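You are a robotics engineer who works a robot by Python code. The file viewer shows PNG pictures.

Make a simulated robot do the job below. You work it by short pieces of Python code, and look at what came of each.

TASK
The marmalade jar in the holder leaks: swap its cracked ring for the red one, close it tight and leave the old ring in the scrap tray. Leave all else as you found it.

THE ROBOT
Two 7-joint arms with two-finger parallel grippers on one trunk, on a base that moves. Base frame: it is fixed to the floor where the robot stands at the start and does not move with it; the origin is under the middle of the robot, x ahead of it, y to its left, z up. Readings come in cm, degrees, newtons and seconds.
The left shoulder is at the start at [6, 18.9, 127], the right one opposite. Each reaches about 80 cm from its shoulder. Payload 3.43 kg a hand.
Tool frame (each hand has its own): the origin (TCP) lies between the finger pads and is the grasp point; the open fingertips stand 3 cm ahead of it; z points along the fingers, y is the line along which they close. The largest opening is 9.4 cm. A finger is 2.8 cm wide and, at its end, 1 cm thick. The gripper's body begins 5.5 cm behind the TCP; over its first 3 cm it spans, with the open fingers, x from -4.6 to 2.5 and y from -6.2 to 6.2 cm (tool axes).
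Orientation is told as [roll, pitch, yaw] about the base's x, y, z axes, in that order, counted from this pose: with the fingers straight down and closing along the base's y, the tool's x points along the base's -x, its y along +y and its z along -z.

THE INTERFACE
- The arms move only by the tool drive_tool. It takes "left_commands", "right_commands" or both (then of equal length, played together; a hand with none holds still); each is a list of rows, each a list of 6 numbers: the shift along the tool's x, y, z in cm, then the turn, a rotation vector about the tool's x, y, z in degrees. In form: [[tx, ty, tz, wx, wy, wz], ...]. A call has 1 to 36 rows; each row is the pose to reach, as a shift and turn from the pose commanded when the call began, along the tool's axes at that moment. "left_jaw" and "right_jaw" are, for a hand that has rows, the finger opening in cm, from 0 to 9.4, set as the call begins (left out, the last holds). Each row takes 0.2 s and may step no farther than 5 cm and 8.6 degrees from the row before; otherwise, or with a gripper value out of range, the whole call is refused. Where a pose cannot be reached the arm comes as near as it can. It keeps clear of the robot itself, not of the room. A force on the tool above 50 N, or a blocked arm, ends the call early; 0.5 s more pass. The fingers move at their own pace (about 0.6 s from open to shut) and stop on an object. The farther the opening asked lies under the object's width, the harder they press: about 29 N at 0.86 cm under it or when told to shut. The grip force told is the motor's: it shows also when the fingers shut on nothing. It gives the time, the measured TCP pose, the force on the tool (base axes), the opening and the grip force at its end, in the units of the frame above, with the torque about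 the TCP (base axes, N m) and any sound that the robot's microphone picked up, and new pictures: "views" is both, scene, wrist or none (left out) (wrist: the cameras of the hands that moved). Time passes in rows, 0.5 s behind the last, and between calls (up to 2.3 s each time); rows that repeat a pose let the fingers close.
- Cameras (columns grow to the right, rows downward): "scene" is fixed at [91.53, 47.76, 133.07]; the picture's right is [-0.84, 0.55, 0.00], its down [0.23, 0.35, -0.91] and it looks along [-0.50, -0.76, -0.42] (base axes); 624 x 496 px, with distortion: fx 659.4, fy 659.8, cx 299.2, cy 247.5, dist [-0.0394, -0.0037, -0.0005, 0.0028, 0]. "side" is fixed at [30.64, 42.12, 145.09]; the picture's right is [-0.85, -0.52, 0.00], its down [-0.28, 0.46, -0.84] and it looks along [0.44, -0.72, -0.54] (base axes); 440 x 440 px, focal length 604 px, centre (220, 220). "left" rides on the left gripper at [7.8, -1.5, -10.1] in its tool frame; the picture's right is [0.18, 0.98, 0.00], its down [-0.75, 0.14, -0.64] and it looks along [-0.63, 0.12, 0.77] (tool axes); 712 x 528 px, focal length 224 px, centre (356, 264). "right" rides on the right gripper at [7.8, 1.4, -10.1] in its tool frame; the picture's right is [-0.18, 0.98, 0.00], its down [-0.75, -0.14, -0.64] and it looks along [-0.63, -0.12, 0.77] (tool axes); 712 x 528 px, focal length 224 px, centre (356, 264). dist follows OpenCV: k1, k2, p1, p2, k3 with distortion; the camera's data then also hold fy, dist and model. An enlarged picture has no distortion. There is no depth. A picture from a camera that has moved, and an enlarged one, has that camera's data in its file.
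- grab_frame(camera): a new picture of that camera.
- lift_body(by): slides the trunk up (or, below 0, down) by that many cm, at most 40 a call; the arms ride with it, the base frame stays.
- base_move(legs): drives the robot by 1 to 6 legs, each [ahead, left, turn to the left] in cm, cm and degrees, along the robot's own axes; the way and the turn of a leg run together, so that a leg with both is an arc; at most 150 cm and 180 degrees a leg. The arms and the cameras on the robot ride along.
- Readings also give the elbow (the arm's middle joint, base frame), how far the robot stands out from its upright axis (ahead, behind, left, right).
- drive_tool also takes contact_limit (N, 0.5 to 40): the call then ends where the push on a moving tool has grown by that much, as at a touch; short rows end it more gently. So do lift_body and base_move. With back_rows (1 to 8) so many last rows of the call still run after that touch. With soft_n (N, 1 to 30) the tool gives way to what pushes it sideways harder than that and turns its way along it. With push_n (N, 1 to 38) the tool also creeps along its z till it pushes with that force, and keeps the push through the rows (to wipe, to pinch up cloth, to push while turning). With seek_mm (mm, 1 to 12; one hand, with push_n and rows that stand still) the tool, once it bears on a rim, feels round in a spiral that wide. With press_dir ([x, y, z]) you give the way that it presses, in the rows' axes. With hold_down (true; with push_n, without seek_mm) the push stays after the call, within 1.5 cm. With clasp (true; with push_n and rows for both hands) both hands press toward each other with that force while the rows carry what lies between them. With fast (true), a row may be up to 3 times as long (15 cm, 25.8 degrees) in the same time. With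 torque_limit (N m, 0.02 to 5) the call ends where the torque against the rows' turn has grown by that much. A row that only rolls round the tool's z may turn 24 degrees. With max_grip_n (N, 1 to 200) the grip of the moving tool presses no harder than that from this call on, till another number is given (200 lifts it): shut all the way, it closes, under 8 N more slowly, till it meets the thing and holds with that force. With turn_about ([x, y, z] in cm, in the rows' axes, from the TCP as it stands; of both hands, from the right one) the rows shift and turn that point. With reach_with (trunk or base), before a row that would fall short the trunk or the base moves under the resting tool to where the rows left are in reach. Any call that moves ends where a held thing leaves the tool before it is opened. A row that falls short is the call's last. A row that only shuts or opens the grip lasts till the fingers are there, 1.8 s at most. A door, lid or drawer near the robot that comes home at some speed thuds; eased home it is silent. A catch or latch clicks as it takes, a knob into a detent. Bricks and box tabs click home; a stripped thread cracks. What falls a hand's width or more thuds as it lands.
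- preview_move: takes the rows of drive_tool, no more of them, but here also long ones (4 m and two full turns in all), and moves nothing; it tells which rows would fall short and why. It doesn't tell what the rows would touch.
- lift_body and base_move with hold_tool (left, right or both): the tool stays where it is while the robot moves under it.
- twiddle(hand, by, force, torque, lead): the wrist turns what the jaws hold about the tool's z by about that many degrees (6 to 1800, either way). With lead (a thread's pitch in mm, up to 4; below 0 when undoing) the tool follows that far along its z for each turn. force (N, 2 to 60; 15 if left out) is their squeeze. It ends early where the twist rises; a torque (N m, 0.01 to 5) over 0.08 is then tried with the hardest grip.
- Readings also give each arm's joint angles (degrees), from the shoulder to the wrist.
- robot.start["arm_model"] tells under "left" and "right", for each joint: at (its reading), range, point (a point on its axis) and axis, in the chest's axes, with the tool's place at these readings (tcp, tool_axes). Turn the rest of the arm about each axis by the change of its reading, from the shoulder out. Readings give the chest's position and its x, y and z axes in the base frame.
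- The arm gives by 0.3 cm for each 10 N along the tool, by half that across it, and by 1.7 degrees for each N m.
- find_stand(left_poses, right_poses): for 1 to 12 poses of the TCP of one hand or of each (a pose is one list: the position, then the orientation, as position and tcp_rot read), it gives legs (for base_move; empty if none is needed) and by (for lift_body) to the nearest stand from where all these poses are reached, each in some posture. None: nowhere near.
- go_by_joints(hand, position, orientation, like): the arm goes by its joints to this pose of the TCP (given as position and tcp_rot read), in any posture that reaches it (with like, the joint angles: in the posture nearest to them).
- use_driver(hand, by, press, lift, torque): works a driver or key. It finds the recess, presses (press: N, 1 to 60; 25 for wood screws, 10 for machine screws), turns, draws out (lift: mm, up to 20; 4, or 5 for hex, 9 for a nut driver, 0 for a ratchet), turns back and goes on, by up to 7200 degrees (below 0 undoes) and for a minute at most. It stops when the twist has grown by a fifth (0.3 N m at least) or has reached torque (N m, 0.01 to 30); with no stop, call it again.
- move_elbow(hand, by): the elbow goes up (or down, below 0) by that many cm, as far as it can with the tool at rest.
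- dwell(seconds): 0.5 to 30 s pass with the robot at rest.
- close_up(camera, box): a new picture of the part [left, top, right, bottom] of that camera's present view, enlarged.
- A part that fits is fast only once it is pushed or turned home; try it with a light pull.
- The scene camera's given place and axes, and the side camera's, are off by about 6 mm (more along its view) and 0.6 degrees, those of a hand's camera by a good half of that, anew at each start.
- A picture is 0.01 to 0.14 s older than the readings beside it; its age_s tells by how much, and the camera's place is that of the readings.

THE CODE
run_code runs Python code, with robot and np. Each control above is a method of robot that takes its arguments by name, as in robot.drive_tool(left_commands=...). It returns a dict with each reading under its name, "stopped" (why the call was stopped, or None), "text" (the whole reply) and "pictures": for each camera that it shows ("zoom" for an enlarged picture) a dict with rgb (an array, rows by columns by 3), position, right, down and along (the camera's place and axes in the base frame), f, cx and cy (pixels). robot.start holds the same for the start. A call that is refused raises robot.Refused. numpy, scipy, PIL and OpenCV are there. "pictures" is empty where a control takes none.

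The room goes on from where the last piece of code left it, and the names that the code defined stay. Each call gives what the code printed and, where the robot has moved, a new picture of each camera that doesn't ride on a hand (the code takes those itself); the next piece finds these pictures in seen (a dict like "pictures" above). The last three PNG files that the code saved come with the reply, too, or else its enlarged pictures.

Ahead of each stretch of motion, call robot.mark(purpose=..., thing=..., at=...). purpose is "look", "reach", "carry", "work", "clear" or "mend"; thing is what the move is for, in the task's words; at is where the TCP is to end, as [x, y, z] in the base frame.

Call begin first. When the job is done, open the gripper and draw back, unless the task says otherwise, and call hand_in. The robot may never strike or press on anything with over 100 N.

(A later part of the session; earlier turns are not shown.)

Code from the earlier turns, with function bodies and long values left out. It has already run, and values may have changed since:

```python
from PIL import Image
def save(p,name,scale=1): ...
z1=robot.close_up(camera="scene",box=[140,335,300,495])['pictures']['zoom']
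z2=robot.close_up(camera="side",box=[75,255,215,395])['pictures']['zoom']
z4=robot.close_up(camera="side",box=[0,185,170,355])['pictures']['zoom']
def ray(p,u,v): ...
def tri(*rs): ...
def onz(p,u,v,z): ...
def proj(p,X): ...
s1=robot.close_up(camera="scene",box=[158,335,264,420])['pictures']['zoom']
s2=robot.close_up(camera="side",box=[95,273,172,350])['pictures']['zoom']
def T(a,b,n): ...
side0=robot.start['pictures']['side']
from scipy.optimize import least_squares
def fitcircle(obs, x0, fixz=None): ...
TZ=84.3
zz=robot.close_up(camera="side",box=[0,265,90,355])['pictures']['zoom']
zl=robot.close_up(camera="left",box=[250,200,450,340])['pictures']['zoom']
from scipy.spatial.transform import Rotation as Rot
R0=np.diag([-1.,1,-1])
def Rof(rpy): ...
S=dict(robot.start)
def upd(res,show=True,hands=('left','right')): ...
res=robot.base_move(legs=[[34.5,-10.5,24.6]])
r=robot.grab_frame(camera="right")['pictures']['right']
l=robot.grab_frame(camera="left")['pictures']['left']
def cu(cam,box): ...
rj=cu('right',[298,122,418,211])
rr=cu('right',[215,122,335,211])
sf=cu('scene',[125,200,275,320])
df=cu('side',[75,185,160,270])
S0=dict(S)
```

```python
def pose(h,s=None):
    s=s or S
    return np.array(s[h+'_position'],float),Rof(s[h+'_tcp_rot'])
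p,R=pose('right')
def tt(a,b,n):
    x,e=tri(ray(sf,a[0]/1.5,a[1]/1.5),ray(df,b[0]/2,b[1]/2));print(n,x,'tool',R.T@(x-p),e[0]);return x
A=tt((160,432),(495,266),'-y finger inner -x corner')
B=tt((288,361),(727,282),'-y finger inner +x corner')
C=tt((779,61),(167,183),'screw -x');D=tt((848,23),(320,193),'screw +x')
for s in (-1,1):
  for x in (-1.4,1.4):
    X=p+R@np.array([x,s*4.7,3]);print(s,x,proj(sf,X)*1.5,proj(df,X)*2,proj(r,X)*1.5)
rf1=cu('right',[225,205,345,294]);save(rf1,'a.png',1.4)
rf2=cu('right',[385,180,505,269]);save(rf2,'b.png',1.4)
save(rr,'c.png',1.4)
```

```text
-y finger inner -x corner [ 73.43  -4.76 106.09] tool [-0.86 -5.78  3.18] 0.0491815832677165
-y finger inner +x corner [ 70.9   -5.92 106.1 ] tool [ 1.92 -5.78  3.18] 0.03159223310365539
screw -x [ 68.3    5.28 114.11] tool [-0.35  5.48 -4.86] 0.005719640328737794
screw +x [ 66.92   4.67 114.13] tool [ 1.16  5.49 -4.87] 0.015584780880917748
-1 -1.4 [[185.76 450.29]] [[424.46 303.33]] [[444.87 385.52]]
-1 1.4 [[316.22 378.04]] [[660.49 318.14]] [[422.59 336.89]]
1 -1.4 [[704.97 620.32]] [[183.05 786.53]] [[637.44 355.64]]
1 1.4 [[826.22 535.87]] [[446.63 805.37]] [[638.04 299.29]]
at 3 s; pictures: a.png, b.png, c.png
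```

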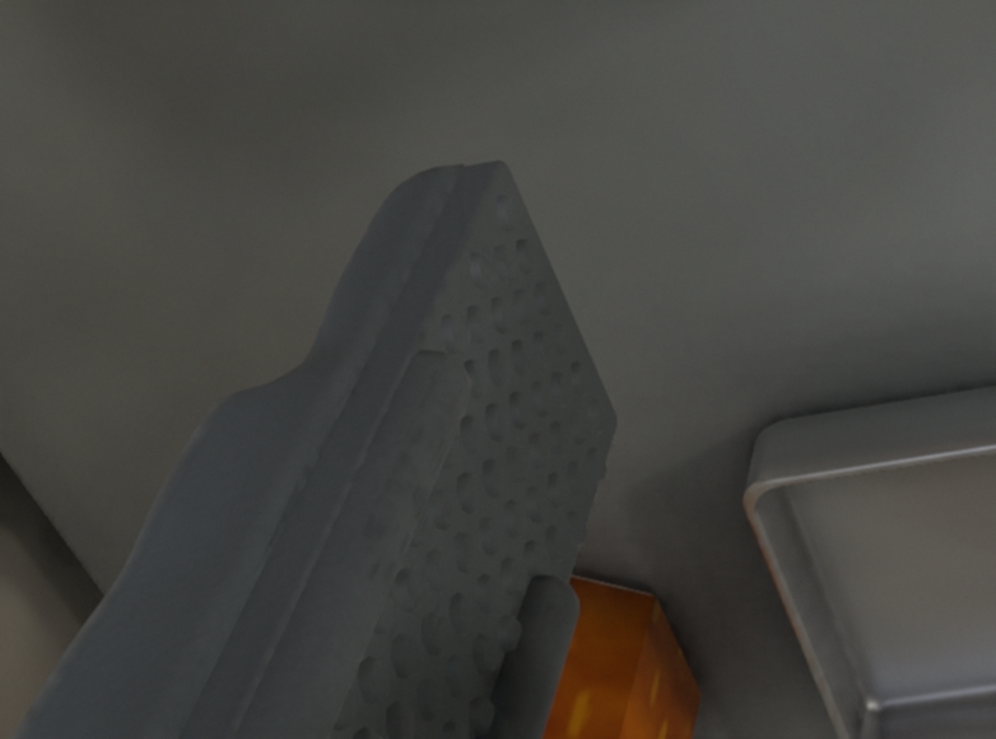

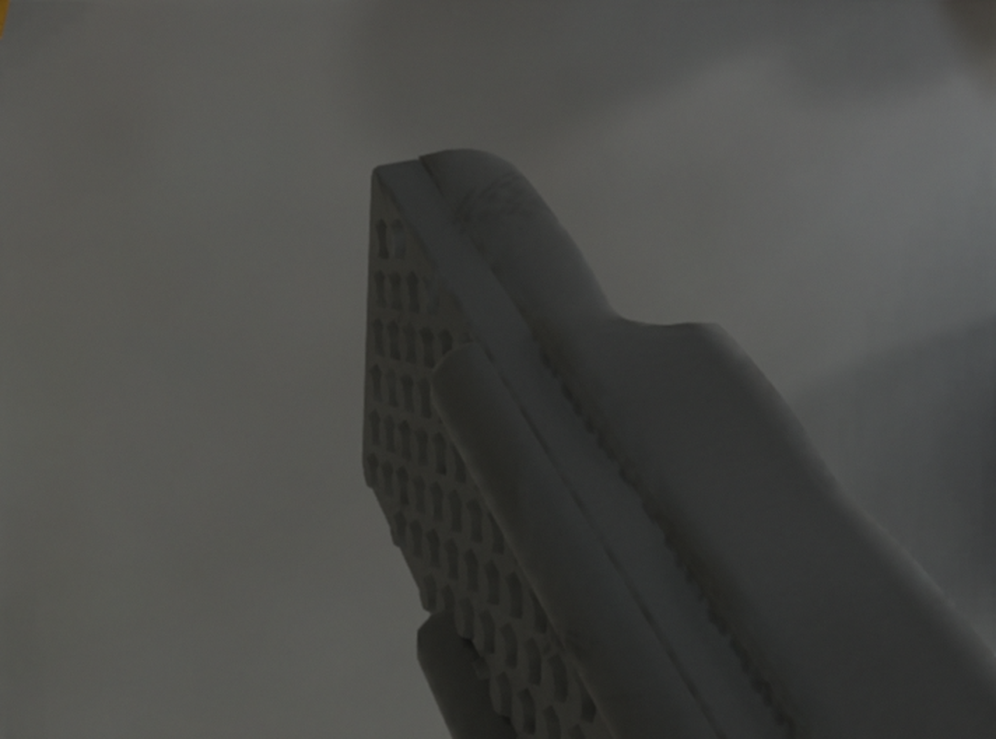

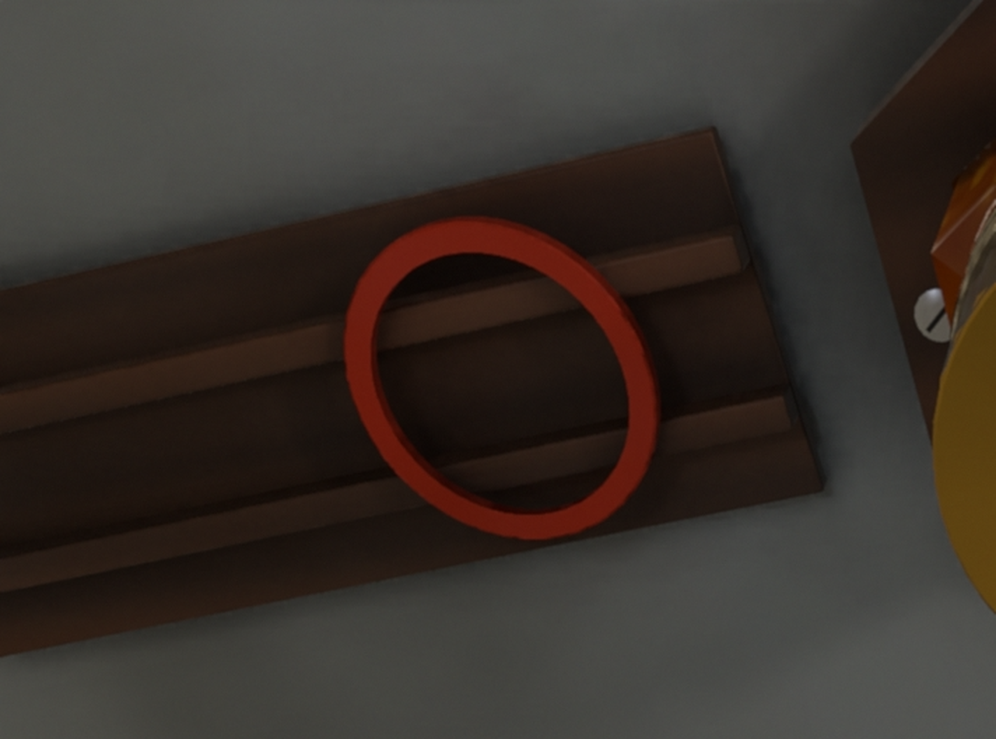

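```python
def on_tool_z(pic,u,v,zt,p,R):
    o,d=ray(pic,u,v);o=R.T@(o-p);d=R.T@d;return o+d*(zt-o[2])/d[2]
for pic,uv in [(rf1,(504,159)),(rf1,(618,420)),(rf2,(372,166)),(rf2,(363,475))]:
    print(on_tool_z(pic,uv[0]/1.4,uv[1]/1.4,3,p,R))
hole=np.array([(330,450),(360,362),(420,312),(490,297),(570,321),(625,376),(647,455),(615,556),(560,606),(490,623),(410,598),(352,536)])/1.4
for z in (96.6,96.8,97): print(fitcircle([(rj,hole)],[70,0,z,2],fixz=z))
ring=np.array([(345,345),(365,272),(415,232),(470,222),(560,252),(625,320),(655,410),(635,485),(590,528),(535,540),(450,513),(380,445)])/1.4
print(fitcircle([(rr,ring)],[75,-10,86.4,2.6],fixz=86.45))
print('screw',onz(rj,728/1.4,214/1.4,87.3))
def rows_for(h,way,start=None,lin=3.0,ang=8.0,ease=True):
    """way: list of (pos,[r,p,y]); smooth spline path -> rows relative to start pose"""
    from scipy.interpolate import PchipInterpolator
    p0,e0=start if start is not None else CMD[h]
    P=np.array([np.r_[p0,e0]]+[np.r_[a,b] for a,b in way],float)
    d=np.diff(P,axis=0)
    c=np.maximum(np.maximum(np.linalg.norm(d[:,:3],axis=1)/lin,np.linalg.norm(d[:,3:],axis=1)/ang),0.7)
    s=np.r_[0,np.cumsum(c)]
    f=PchipInterpolator(s,P[:,:3]) if len(P)>2 else (lambda x:np.stack([np.interp(x,s,P[:,i]) for i in range(3)],-1))
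    n=int(np.ceil(s[-1]))
    x=np.linspace(0,s[-1],n+1)[1:]
    Q=np.c_[f(x),np.stack([np.interp(x,s,P[:,i]) for i in (3,4,5)],-1)]
    return to_rows(Q,p0,e0),Q
def to_rows(Q,p0,e0):
    Rs=Rof(e0);out=[];prev=np.zeros(3)
    for q in Q:
        w=Rot.from_matrix(Rs.T@Rof(q[3:])).as_rotvec(degrees=True)
        a=np.linalg.norm(w)
        if a>1e-6:
            alt=w*(1-360/a)
            if np.linalg.norm(alt-prev)<np.linalg.norm(w-prev): w=alt
        prev=w
        out.append([float(v) for v in np.r_[Rs.T@(q[:3]-p0),w]])
    return out
CMD={h:(np.array(S[h+'_position'],float),np.array(S[h+'_tcp_rot'],float)) for h in('left','right')}
for way in ([([69.9,0.1,97.6],[0,0,-65])],[([69.9,0.1,97.6],[0,0,-125])],[([69.9,0.1,97.6],[0,0,195])],[([74.8,-10.6,88.5],[0,0,115])],[([93,3.5,88.5],[0,0,115])],[([80,-4,87.8],[0,0,115])]):
    rows,Q=rows_for('right',way);print(len(rows),robot.preview_move(right_commands=rows)['text'])
```

```text
[ 1.38 -4.43  3.  ]
[-1.31 -4.45  3.  ]
[1.32 4.97 3.  ]
[-1.46  4.96  3.  ]
(array([69.95,  0.22, 96.6 ,  1.93]), np.float64(0.03598182245475212))
(array([69.89,  0.2 , 96.8 ,  1.91]), np.float64(0.03566660727450932))
(array([69.82,  0.19, 97.  ,  1.89]), np.float64(0.035351392123872394))
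(array([ 74.76, -10.43,  86.45,   2.57]), np.float64(0.04852899838881308))
screw [68.29  3.7  87.3 ]
12 every row is in reach
19 every row is in reach
22 every row is in reach
12 every row is in reach
12 every row is in reach
12 every row is in reach
at 3 s; pictures: scene, side
```

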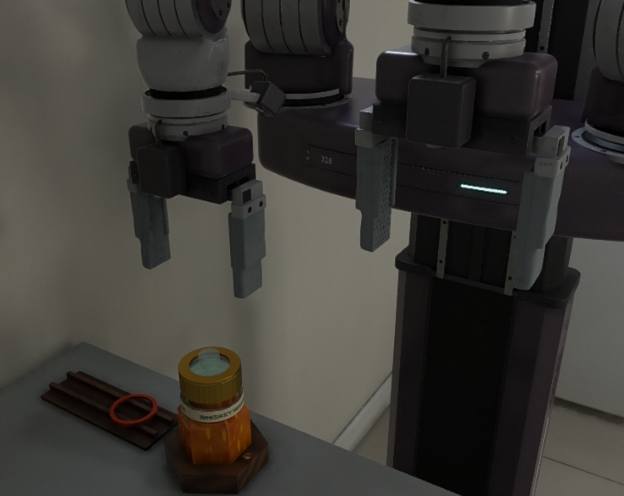

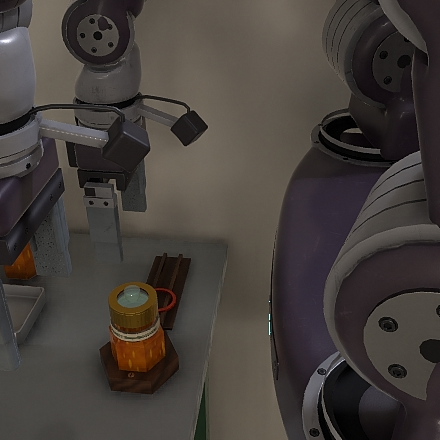

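```python
def go(h,way,jaw=None,lin=3.0,ang=8.0,show=True,extra=0,**kw):
    rows,Q=rows_for(h,way,lin=lin,ang=ang)
    rows=rows+[rows[-1]]*extra
    a={h+'_commands':rows}
    if jaw is not None: a[h+'_jaw']=jaw
    res=robot.drive_tool(**a,**kw)
    upd(res,show,hands=(h,))
    if res['stopped'] is None: CMD[h]=(Q[-1,:3].copy(),Q[-1,3:].copy())
    else: sync(h)
    return res
def yaw_unwrapped(h):
    j=S[h+'_joint angles'];hd=S['robot x, y, heading'][2]
    g=hd-j[0]-j[6] if h=='right' else hd+j[0]+j[6]
    y=S[h+'_tcp_rot'][2]
    return y+360*round((g-y)/360)
def sync(h):
    e=np.array(S[h+'_tcp_rot'],float);e[2]=yaw_unwrapped(h)
    CMD[h]=(np.array(S[h+'_position'],float),e)
J=np.array([69.95,0.08])
robot.mark(purpose="reach",thing="screw band of the marmalade jar",at=[69.95,0.08,97.7])
res=go('right',[([69.95,0.08,102.5],[0,0,-75]),([69.95,0.08,97.7],[0,0,-120])],jaw=7.6,ang=8.4)
r2=robot.grab_frame(camera="right")['pictures']['right'];S2=dict(S)
rj2=cu('right',[276,180,436,299]);save(rj2,'a.png',1.4)
sj2=cu('scene',[140,310,280,421]);save(sj2,'b.png',1.5)
dj2=cu('side',[80,250,190,360]);save(dj2,'c.png',2)
```

```text
t 7.5 stopped: None
  right [69.85, 0.12, 97.95] [0.0, 0.0, -120.2] F [0.6, 1.1, -0.4] M [0.01, -0.02, 0.0] open 7.57 g 0.1 j [-15.1, 32.8, 26.4, 120.8, 14.7, -0.1, 145.1]
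   right joints allow a turn about the tool's z of [170.0, -360.0]
at 7 s; pictures: scene, side, a.png, b.png, c.png
```

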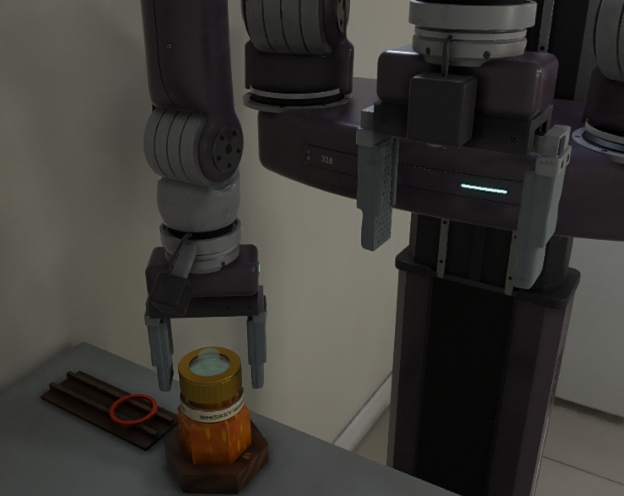

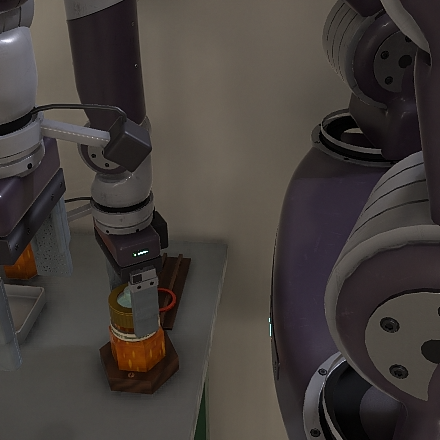

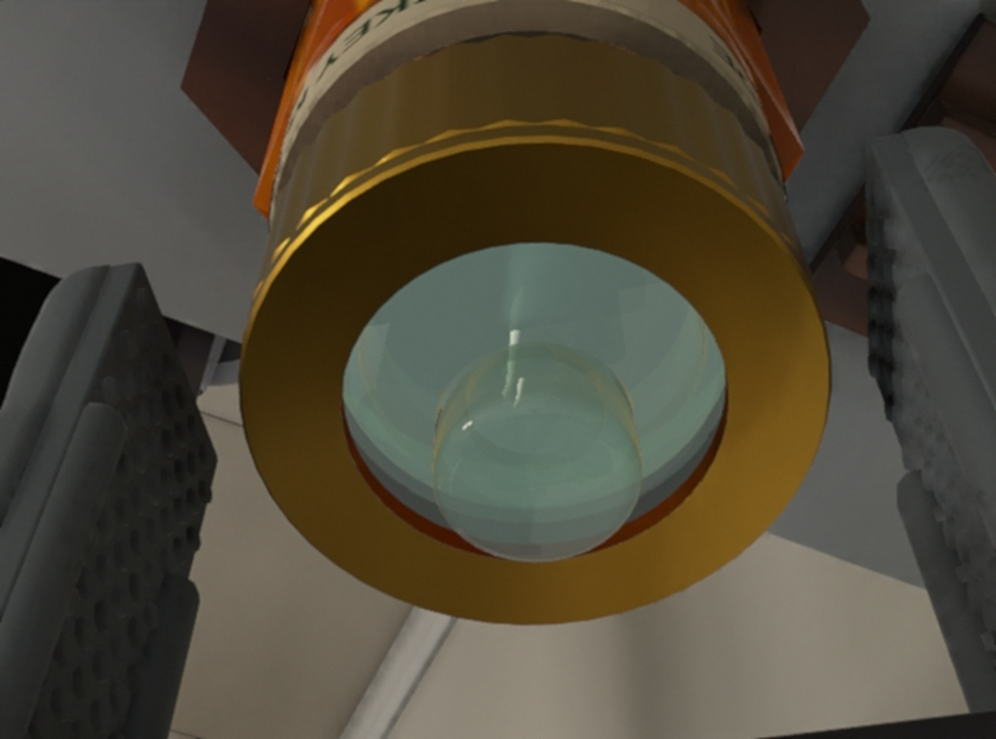

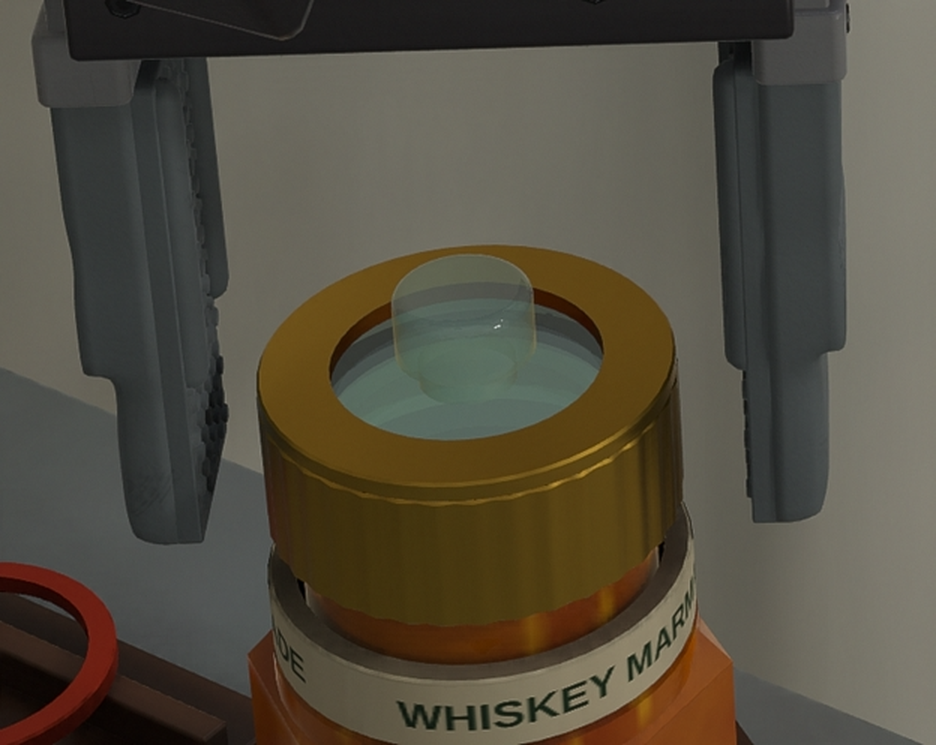

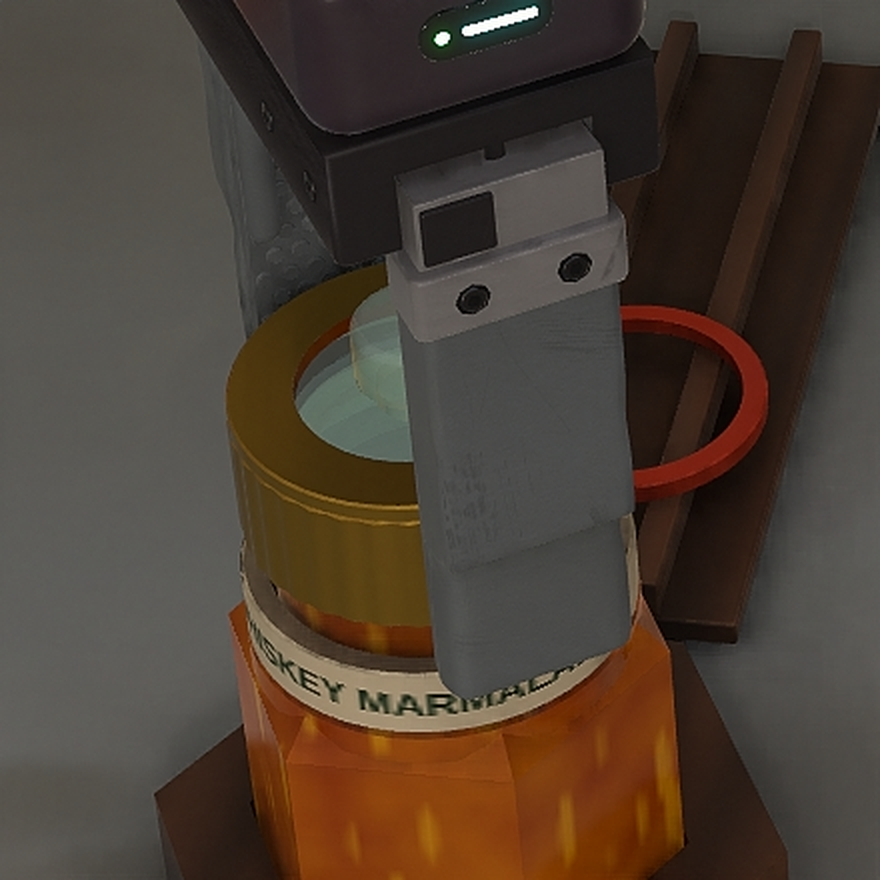

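```python
p2,R2=pose('right')
hole2=np.array([(343,395),(370,320),(440,264),(535,242),(630,265),(700,322),(727,395),(700,483),(640,533),(440,542),(370,478)])/1.4
for z in (96.6,96.8,97):
    x,e=fitcircle([(rj2,hole2)],[70,0,z,2],fixz=z);print(x,e,'tool',R2.T@(x[:3]-p2))
for uv in [(140,263),(217,460),(868,140)]: print(on_tool_z(rj2,uv[0]/1.4,uv[1]/1.4,3,p2,R2))
# bundle adjustment
def corr(pic,c,Rt=None):
    q=dict(pic);M=np.eye(3) if Rt is None else Rt
    Rc=Rot.from_rotvec(M@c[3:],degrees=True).as_matrix()
    q['position']=pic['position']+M@c[:3]
    for k in('right','down','along'): q[k]=Rc@pic[k]
    return q
p1,R1=pose('right',S0)
holeS=np.array([(278,272),(300,213),(360,172),(545,158),(600,183),(636,235),(600,302),(520,344),(420,357),(330,337)])/1.5
holeD=np.array([(248,290),(275,226),(328,184),(520,172),(580,209),(612,268),(575,343),(500,385),(410,397),(300,367)])/2
def rayerr(pic,uv,X):
    o,d=ray(pic,*uv);return (np.eye(3)-np.outer(d,d))@(X-o)
def circ(pic,pts,c,rad): return np.array([np.hypot(*(onz(pic,u,v,c[2])[:2]-c[:2]))-rad for u,v in pts])
def BA(x):
    cs,cd,cr=x[:6],x[6:12],x[12:18];c=x[18:21];rad=x[21];scr=x[22:25];zt=x[25]
    o=[]
    for cc,a,b in((cs,.6,.6),(cd,.6,.6),(cr,.25,.3)): o+=[cc[:3]/a,cc[3:]/b]
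    w=1/0.04
    o+=[w*circ(corr(s1,cs),holeS,c,rad),w*circ(corr(s2,cd),holeD,c,rad),w*circ(corr(rj,cr,R1),hole,c,rad),w*circ(corr(rj2,cr,R2),hole2,c,rad)]
    F=lambda p,R,a,b:p+R@np.array([a,b,zt])
    for pic,uv,a,b in[(rf1,(504,159),1.38,-4.7),(rf1,(618,420),-1.38,-4.7),(rf2,(372,166),1.38,4.7),(rf2,(363,475),-1.38,4.7)]:
        o.append(w*rayerr(corr(pic,cr,R1),np.array(uv)/1.4,F(p1,R1,a,b)))
    for uv,a,b in[((140,263),1.38,-3.79),((217,460),-1.38,-3.79),((868,140),1.38,3.79)]:
        o.append(w*rayerr(corr(rj2,cr,R2),np.array(uv)/1.4,F(p2,R2,a,b)))
    for uv,a,b in[((160,432),-1.38,-4.7),((288,361),1.38,-4.7),((681,599),-1.38,4.7)]: o.append(w*rayerr(corr(sf,cs),np.array(uv)/1.5,F(p1,R1,a,b)))
    for uv,a,b in[((495,266),-1.38,-4.7),((727,282),1.38,-4.7)]: o.append(w*rayerr(corr(df,cd),np.array(uv)/2,F(p1,R1,a,b)))
    for uv,a,b in[((204,543),1.38,3.79),((753,523),1.38,-3.79)]: o.append(w*rayerr(corr(sj2,cs),np.array(uv)/1.5,F(p2,R2,a,b)))
    o+=[w*rayerr(corr(z1,cs),(396,373),scr),w*rayerr(corr(z2,cd),(177,377),scr),w*rayerr(corr(rj,cr,R1),(728/1.4,215/1.4),scr),[(zt-3)/0.05]]
    return np.concatenate(o)
x0=np.r_[np.zeros(18),70,0,96.8,1.95,68.3,3.7,87.3,3]
sol=least_squares(BA,x0);x=sol.x
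print(x[:6],x[6:12],x[12:18],x[18:],np.sqrt(np.mean(sol.fun**2)),np.abs(sol.fun).max())
cS,cD,cR=x[:6],x[6:12],x[12:18]
print('jar in tool',R2.T@(x[18:21]-p2))
```

```text
[69.85 -0.42 96.6   1.92] 0.04710932627607356 tool [-0.47  0.27  1.35]
[69.94 -0.31 96.8   1.89] 0.04628066624851912 tool [-0.33  0.29  1.15]
[70.02 -0.2  97.    1.85] 0.045452006238965836 tool [-0.19  0.31  0.95]
[ 1.07 -3.67  3.  ]
[-1.59 -3.68  3.  ]
[1.07 3.91 3.  ]
[-0.28 -0.29 -0.38  0.07 -0.17 -0.3 ] [0.6  0.09 0.13 0.03 0.73 0.6 ] [ 0.16 -0.08 -0.01  0.47 -0.05 -0.07] [69.88 -0.09 96.84  1.91 68.24  3.32 87.35  3.  ] 1.0398108661204604 3.036866426444529
jar in tool [-0.17  0.14  1.11]
at 7 s; pictures: none, as the robot has not moved
```

```python
np.set_printoptions(precision=3,suppress=True)
for pic,pp,RR in((rj,p1,R1),(rf1,p1,R1),(r2,p2,R2),(rj2,p2,R2)):
    print(RR.T@(pic['position']-pp),RR.T@pic['along'],RR.T@pic['right'],pic['f'],pic['cx'],pic['cy'])
g=robot.grab_frame(camera='right');print(g['text']);print(g.keys())
print(res['text'])
```

```text
[  7.929   1.542 -10.131] [-0.632 -0.118  0.766] [-0.186  0.983 -0.002] 1327.1 344.1 842.4
[  7.929   1.542 -10.131] [-0.632 -0.118  0.766] [-0.186  0.983 -0.002] 1327.1 777.2 350.0
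[  7.576   1.387 -10.02 ] [-0.631 -0.117  0.767] [-0.181  0.984  0.001] 223.7 356.0 264.0
[  7.576   1.387 -10.02 ] [-0.631 -0.117  0.767] [-0.181  0.984  0.001] 992.5 356.0 372.7
taken
dict_keys(['stopped', 'text', 'taken', 'pictures'])
time: 7.5
left_position: [61.39, 20.62, 116.77]
left_tcp_rot: [-0.1, 0.1, 24.4]
left_ft_force: [0.6, 1.0, -0.1]
left_moment: [0.02, 0.03, 0.01]
left_opening: 9.41
left_grasp_force: 0.1
left_joint angles: [-17.2, 2.7, 17.0, 122.8, 0.1, 37.5, 17.1]
left_elbow: [41.95, 18.12, 156.34]
right_position: [69.85, 0.12, 97.95]
right_tcp_rot: [0.0, 0.0, -120.2]
right_ft_force: [0.6, 1.1, -0.4]
right_moment: [0.01, -0.02, 0.0]
right_opening: 7.57
right_grasp_force: 0.1
right_joint angles: [-15.1, 32.8, 26.4, 120.8, 14.7, -0.1, 145.1]
right_elbow: [67.29, -2.01, 145.8]
right joints allow a turn about the tool's z of: [170.0, -360.0]
trunk travel left (down, up): [-84.2, 14.8]
robot x, y, heading: [34.92, -2.43, 24.6]
stands out: [42.4, 25.5, 27.1, 26.9]
chest position: [35.4, -2.69, 126.96]
chest axes: [[0.9096, 0.4155, -0.0011], [-0.4155, 0.9096, 0.0], [0.0009, 0.0005, 1.0]]
at 7 s; pictures: none, as the robot has not moved
```

```python
def camR(pic):
    M=np.c_[pic['right'],pic['down'],pic['along']];U,_,V=np.linalg.svd(M);return U@V
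def mountR(sg):
    a=np.array([-0.631,-0.118*sg,0.767]);a/=np.linalg.norm(a);rt=np.array([-0.184*sg,0.983,0]);rt-=a*(a@rt);rt/=np.linalg.norm(rt)
    return np.c_[rt,np.cross(a,rt),a]
MOUNT={'right':(np.array([7.8,1.42,-10.1]),mountR(1)),'left':(np.array([7.8,-1.47,-10.1]),mountR(-1))}
def tcp_from(pic,h):
    m,Rm=MOUNT[h];Rt=camR(pic)@Rm.T;return pic['position']-Rt@m,Rt
def rpy(Rt): return Rot.from_matrix(Rt@R0.T).as_euler('xyz',degrees=True)
p1,R1=tcp_from(rj,'right');p2,R2=tcp_from(rj2,'right')
print(p1,rpy(R1),p2,rpy(R2))
sol=least_squares(BA,x0);x=sol.x
print(x[:6],x[6:12],x[12:18],x[18:],np.sqrt(np.mean(sol.fun**2)),np.abs(sol.fun).max())
cS,cD,cR=x[:6],x[6:12],x[12:18];JC=x[18:21].copy()
print('jar in tool',R2.T@(JC-p2))
```

```text
[ 70.092   0.209 109.301] [ 0.021  0.209 24.488] [69.727 -0.062 97.864] [  -0.024    0.048 -120.038]
[-0.975 -0.358 -0.318 -0.004 -0.81  -0.095] [ 0.813 -0.166 -0.145  0.2    0.532  0.382] [ 0.133 -0.047 -0.002  0.574 -0.035 -0.197] [69.882 -0.089 96.876  1.903 68.284  3.309 87.409  2.997] 0.7199627270431838 2.2955592444223405
jar in tool [0.054 0.148 0.988]
at 7 s; pictures: none, as the robot has not moved
```

```python
np.set_printoptions(precision=2,suppress=True)
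def yaw_unwrapped(h,y=None):
    j=S[h+'_joint angles'];hd=S['robot x, y, heading'][2]
    g=hd-j[0]-j[6]-j[4]*np.cos(np.radians(j[5])) if h=='right' else hd+j[0]+j[6]+j[4]*np.cos(np.radians(j[5]))
    if y is None: y=S[h+'_tcp_rot'][2]
    return y+360*round((g-y)/360)
def where(h,set_cmd=False):
    pic=robot.grab_frame(camera=h)['pictures'][h];p,Rt=tcp_from(pic,h);e=rpy(Rt);e[2]=yaw_unwrapped(h,e[2])
    print('   true',h,p,e,'cmd',*CMD[h])
    if set_cmd: CMD[h]=(p.copy(),e.copy())
    return pic,p,e
_=where('right',True)
J=JC[:2].copy()
res=go('right',[([*J,97.65],[0,0,-120])],jaw=0,extra=3)
_=where('right')
```

```text
true right [69.73 -0.06 97.86] [  -0.02    0.05 -120.04] cmd [69.95  0.08 97.7 ] [   0.    0. -120.]
t 8.3 stopped: None
  right [70.02, 0.05, 97.77] [-0.1, 0.2, -120.2] F [-1.5, 1.4, 3.8] M [0.06, 0.03, 0.02] open 5.78 g 28.7 j [-14.6, 30.5, 30.7, 118.1, 14.3, 0.5, 145.0]
   left_mean force [0.2, -0.21, -0.12]
   right_mean force [-0.34, 1.09, 2.46]
   right joints allow a turn about the tool's z of [170.0, -360.0]
   true right [69.88 -0.14 97.71] [  -0.01    0.23 -120.13] cmd [69.88 -0.09 97.65] [   0.    0. -120.]
at 8 s; pictures: scene, side
```

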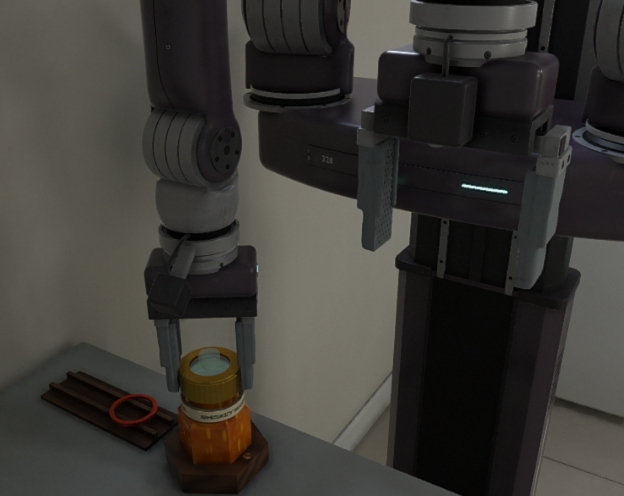

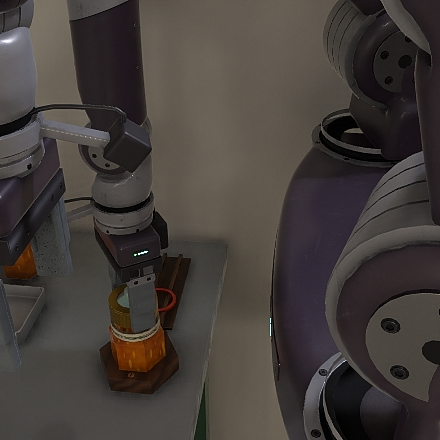

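```python
def turn(h,dyaw,dz,steps,show=True,**kw):
    p0,e0=CMD[h];a=np.cumsum(steps)/np.sum(steps)
    Q=np.array([np.r_[p0+[0,0,dz*t],e0+[0,0,dyaw*t]] for t in a])
    res=robot.drive_tool(**{h+'_commands':to_rows(Q,p0,e0)},**kw);upd(res,show,hands=(h,))
    CMD[h]=(Q[-1,:3].copy(),Q[-1,3:].copy())
    return res
g0=cu('right',[276,180,436,299]);sg0=cu('scene',[158,335,264,420])
robot.mark(purpose="work",thing="screw band of the marmalade jar",at=[*map(float,J),98.0])
res=turn('right',150,0.2,[4,7,10,14,19,19,19,19,19,20],torque_limit=2.5)
_=where('right')
g1=cu('right',[276,180,436,299]);sg1=cu('scene',[158,335,264,420])
def side_by(pics,name,scale=1):
    H=max(p['rgb'].shape[0] for p in pics)
    im=Image.fromarray(np.hstack([np.pad(p['rgb'],((0,H-p['rgb'].shape[0]),(0,0),(0,0))) for p in pics]))
    im.resize((int(im.width*scale),int(im.height*scale)),Image.LANCZOS).save(name)
side_by([g0,g1],'a.png');side_by([sg0,sg1],'b.png')
```

```text
t 10.9 stopped: None
  right [69.97, -0.08, 97.87] [0.1, 0.1, 30.0] F [0.2, -1.6, 2.2] M [-0.16, 0.11, -0.04] open 5.78 g 28.6 j [-14.8, 24.5, 39.3, 112.7, -1.0, 3.4, 10.3]
   right joints allow a turn about the tool's z of [320.0, -340.0]
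   true right [69.8  -0.   97.92] [-0.05  0.04 30.04] cmd [69.88 -0.09 97.85] [ 0.  0. 30.]
at 11 s; pictures: scene, side, a.png, b.png
```

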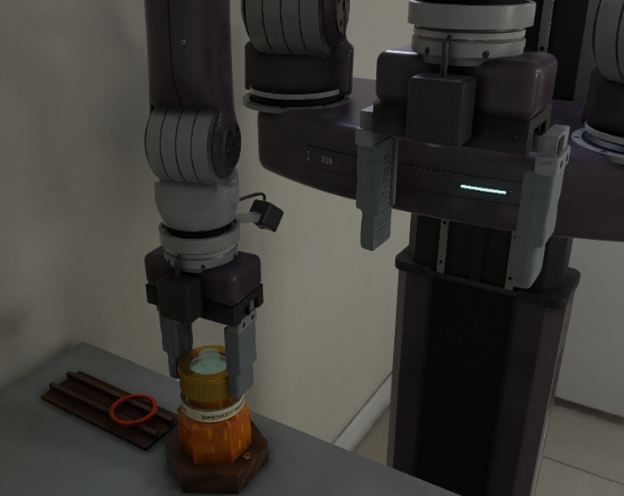

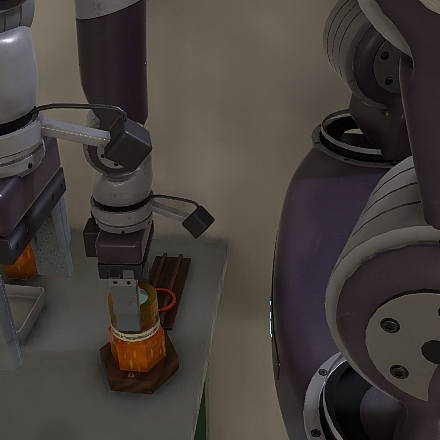

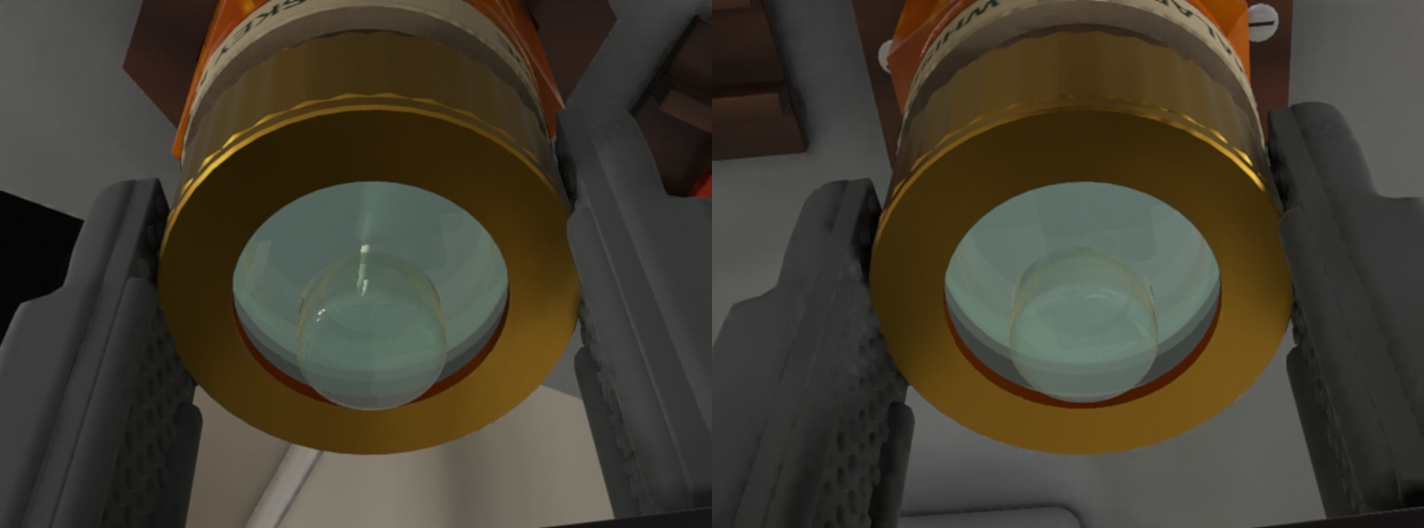

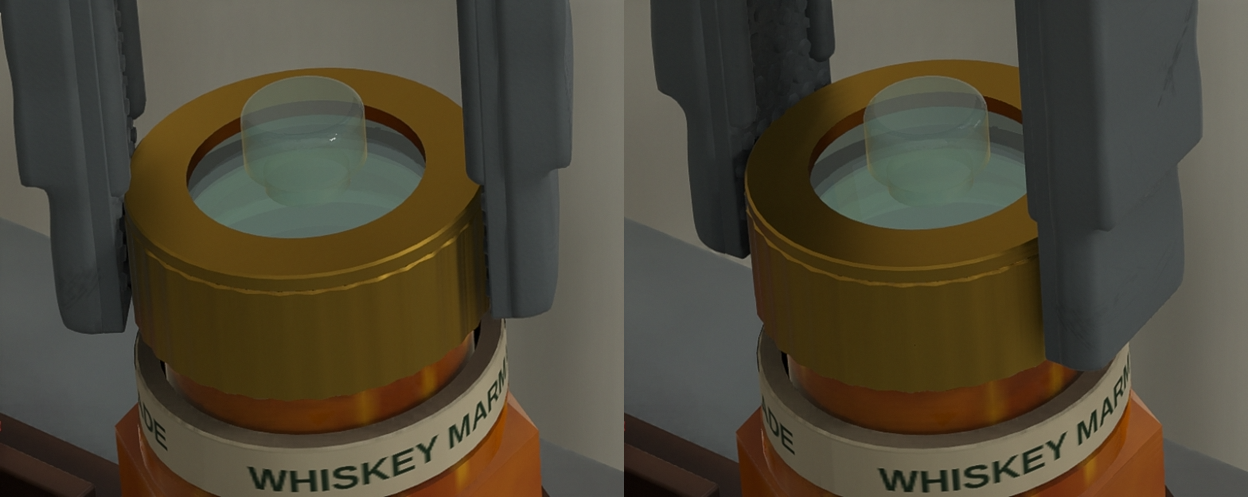

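```python
res=turn('right',180,0.24+0.15,[22.5]*8,torque_limit=1.0)
_=where('right')
g2=cu('right',[276,180,436,299]);sg2=cu('scene',[158,335,264,420])
side_by([g0,g2],'a.png');side_by([sg0,sg2],'b.png')
```

```text
t 12.8 stopped: None
  right [70.08, 0.01, 97.98] [0.0, 0.0, -150.0] F [1.1, -0.7, -0.8] M [0.03, -0.02, 0.0] open 5.78 g 28.8 j [-14.9, 25.4, 36.5, 114.6, -2.3, 3.4, -168.2]
   right joints allow a turn about the tool's z of [360.0, -160.0]
   true right [69.91 -0.05 98.15] [  0.03  -0.01 209.94] cmd [69.88 -0.09 98.24] [  0.   0. 210.]
at 13 s; pictures: scene, side, a.png, b.png
```

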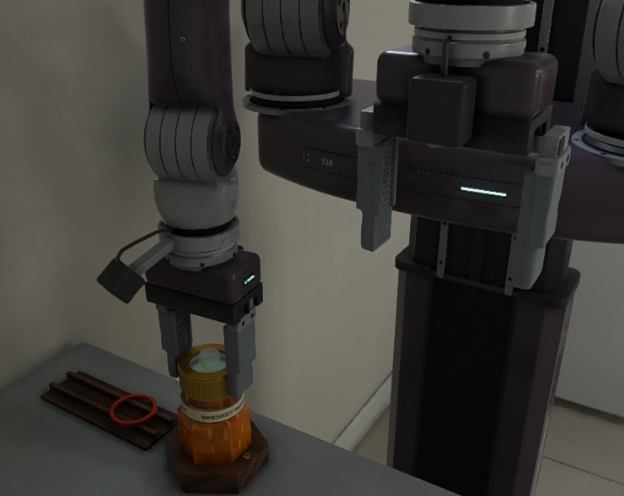

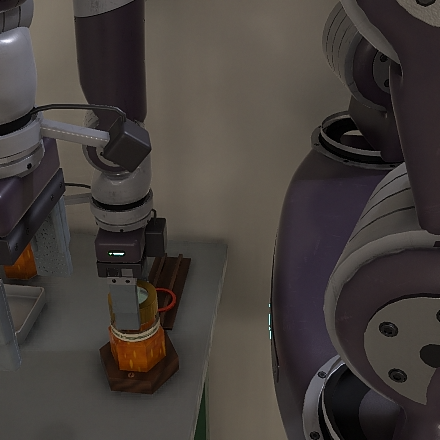

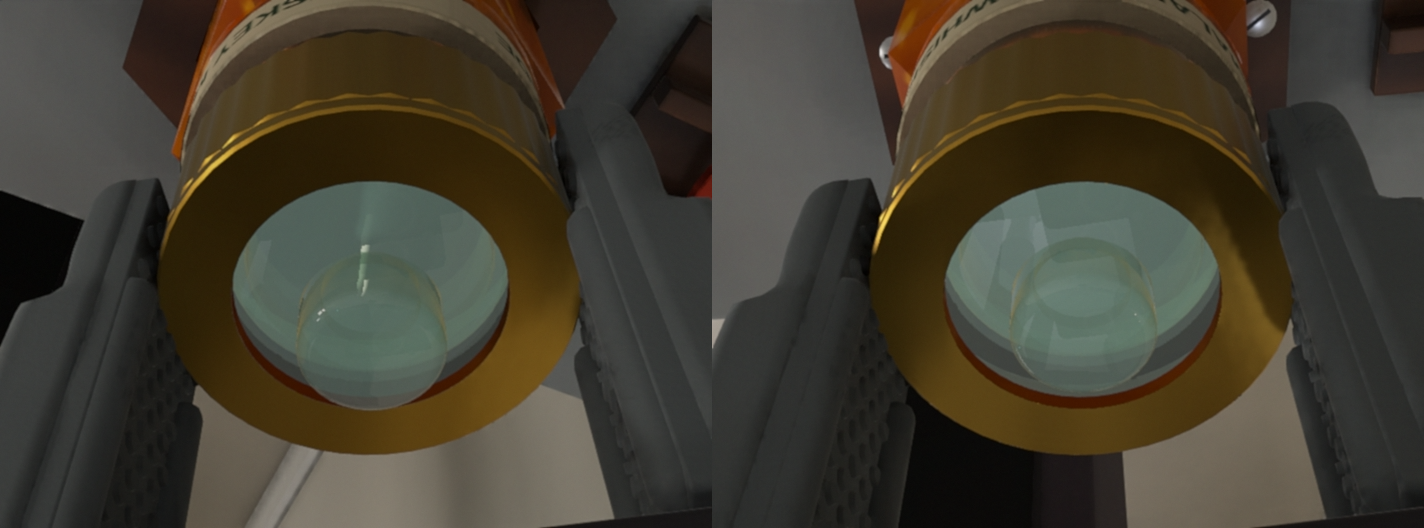

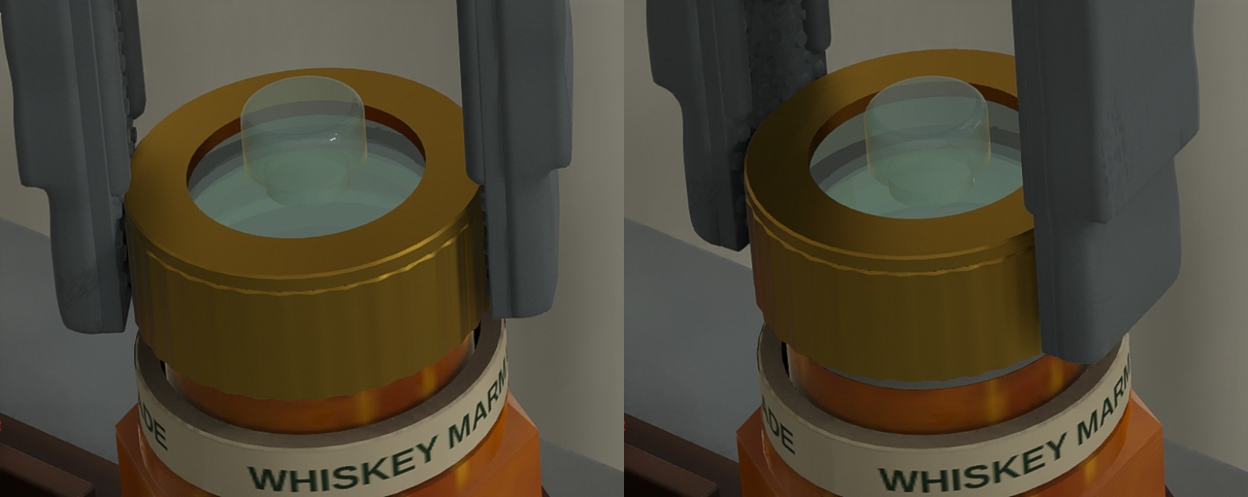

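```python
res=turn('right',0,0.25,[1,1,0,0])
_=where('right')
g3=cu('right',[276,180,436,299]);sg3=cu('scene',[158,335,264,420])
side_by([g2,g3],'a.png');side_by([sg2,sg3],'b.png')
```

```text
t 13.7 stopped: None
  right [69.98, 0.02, 98.21] [0.0, 0.3, -150.2] F [0.1, 0.4, -5.8] M [0.01, -0.1, -0.02] open 5.78 g 28.8 j [-14.9, 25.0, 36.5, 114.9, -2.8, 3.5, -167.5]
   left_mean force [0.02, -0.15, -0.14]
   right_mean force [0.7, 0.36, -5.53]
   right joints allow a turn about the tool's z of [360.0, -160.0]
   true right [69.89 -0.02 98.23] [  0.14  -0.   209.77] cmd [69.88 -0.09 98.49] [  0.   0. 210.]
at 14 s; pictures: scene, side, a.png, b.png
```

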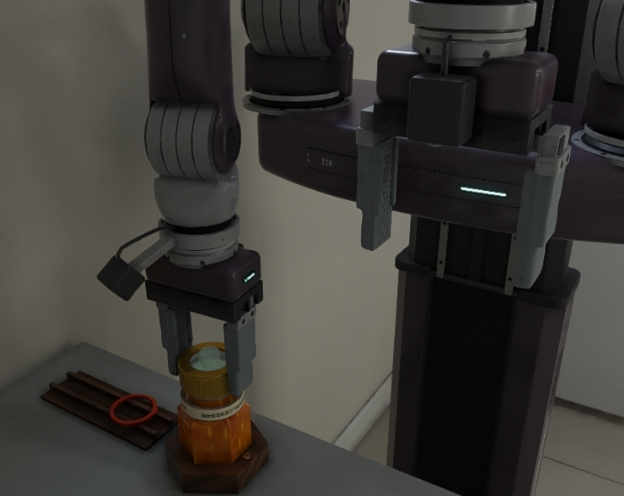

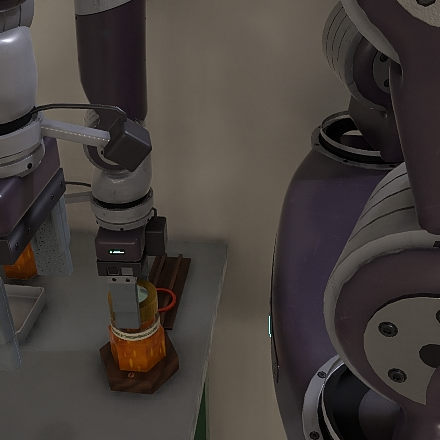

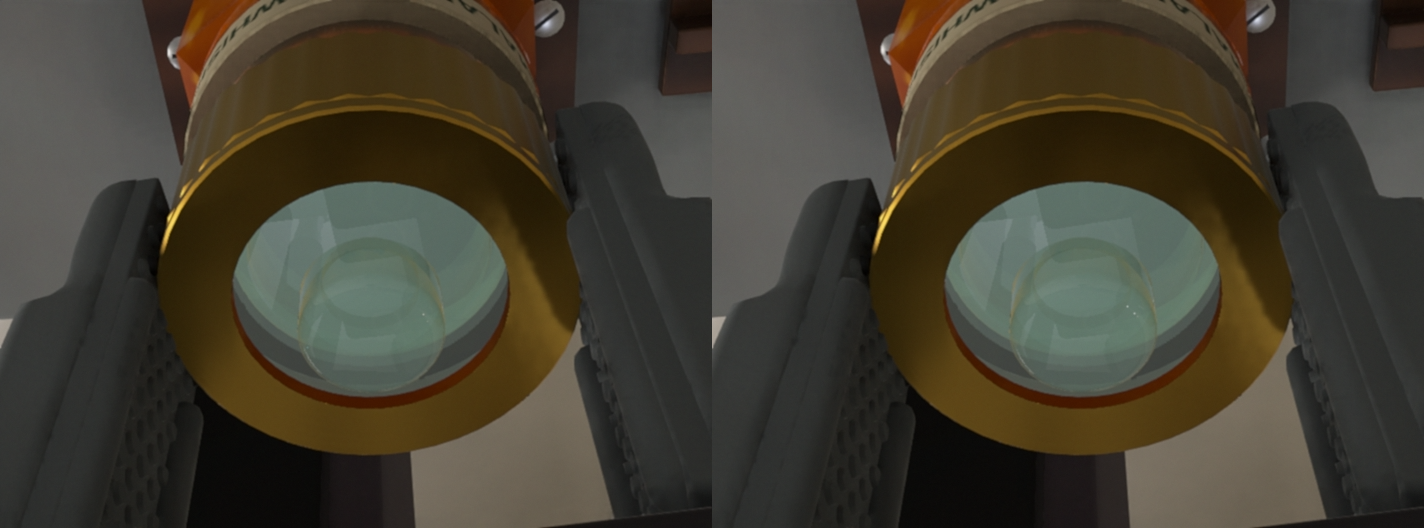

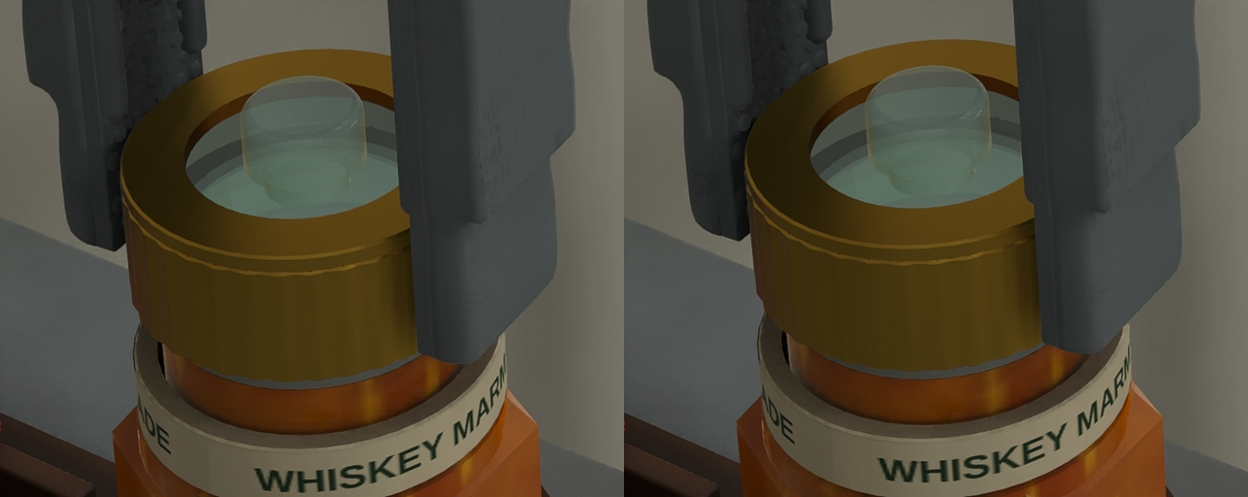

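```python
p0,e0=CMD['right']
Q=np.array([np.r_[p0+[0,0,-0.05*t],e0+[0,0,140*t]] for t in np.linspace(0,1,9)[1:]])
pv=robot.preview_move(right_commands=to_rows(Q,p0,e0));print(pv['text'])
if 'every row' in pv['text']:
    res=turn('right',140,-0.05,[1]*8,torque_limit=1.0)
    _=where('right')
    g4=cu('right',[276,180,436,299]);sg4=cu('scene',[158,335,264,420])
    side_by([g2,g4],'a.png');side_by([sg2,sg4],'b.png')
```

```text
every row is in reach
t 16.2 stopped: None
  right [70.03, -0.01, 98.21] [0.0, 0.4, -10.0] F [-1.8, -0.2, -2.4] M [-0.04, 0.11, -0.04] open 5.78 g 29.1 j [-14.5, 34.6, 21.3, 124.0, -137.4, -0.2, -173.6]
   right joints allow a turn about the tool's z of [360.0, -20.0]
   true right [70.03  0.08 98.31] [ -0.09   0.25 350.1 ] cmd [69.88 -0.09 98.44] [  0.   0. 350.]
at 16 s; pictures: scene, side, a.png, b.png
```

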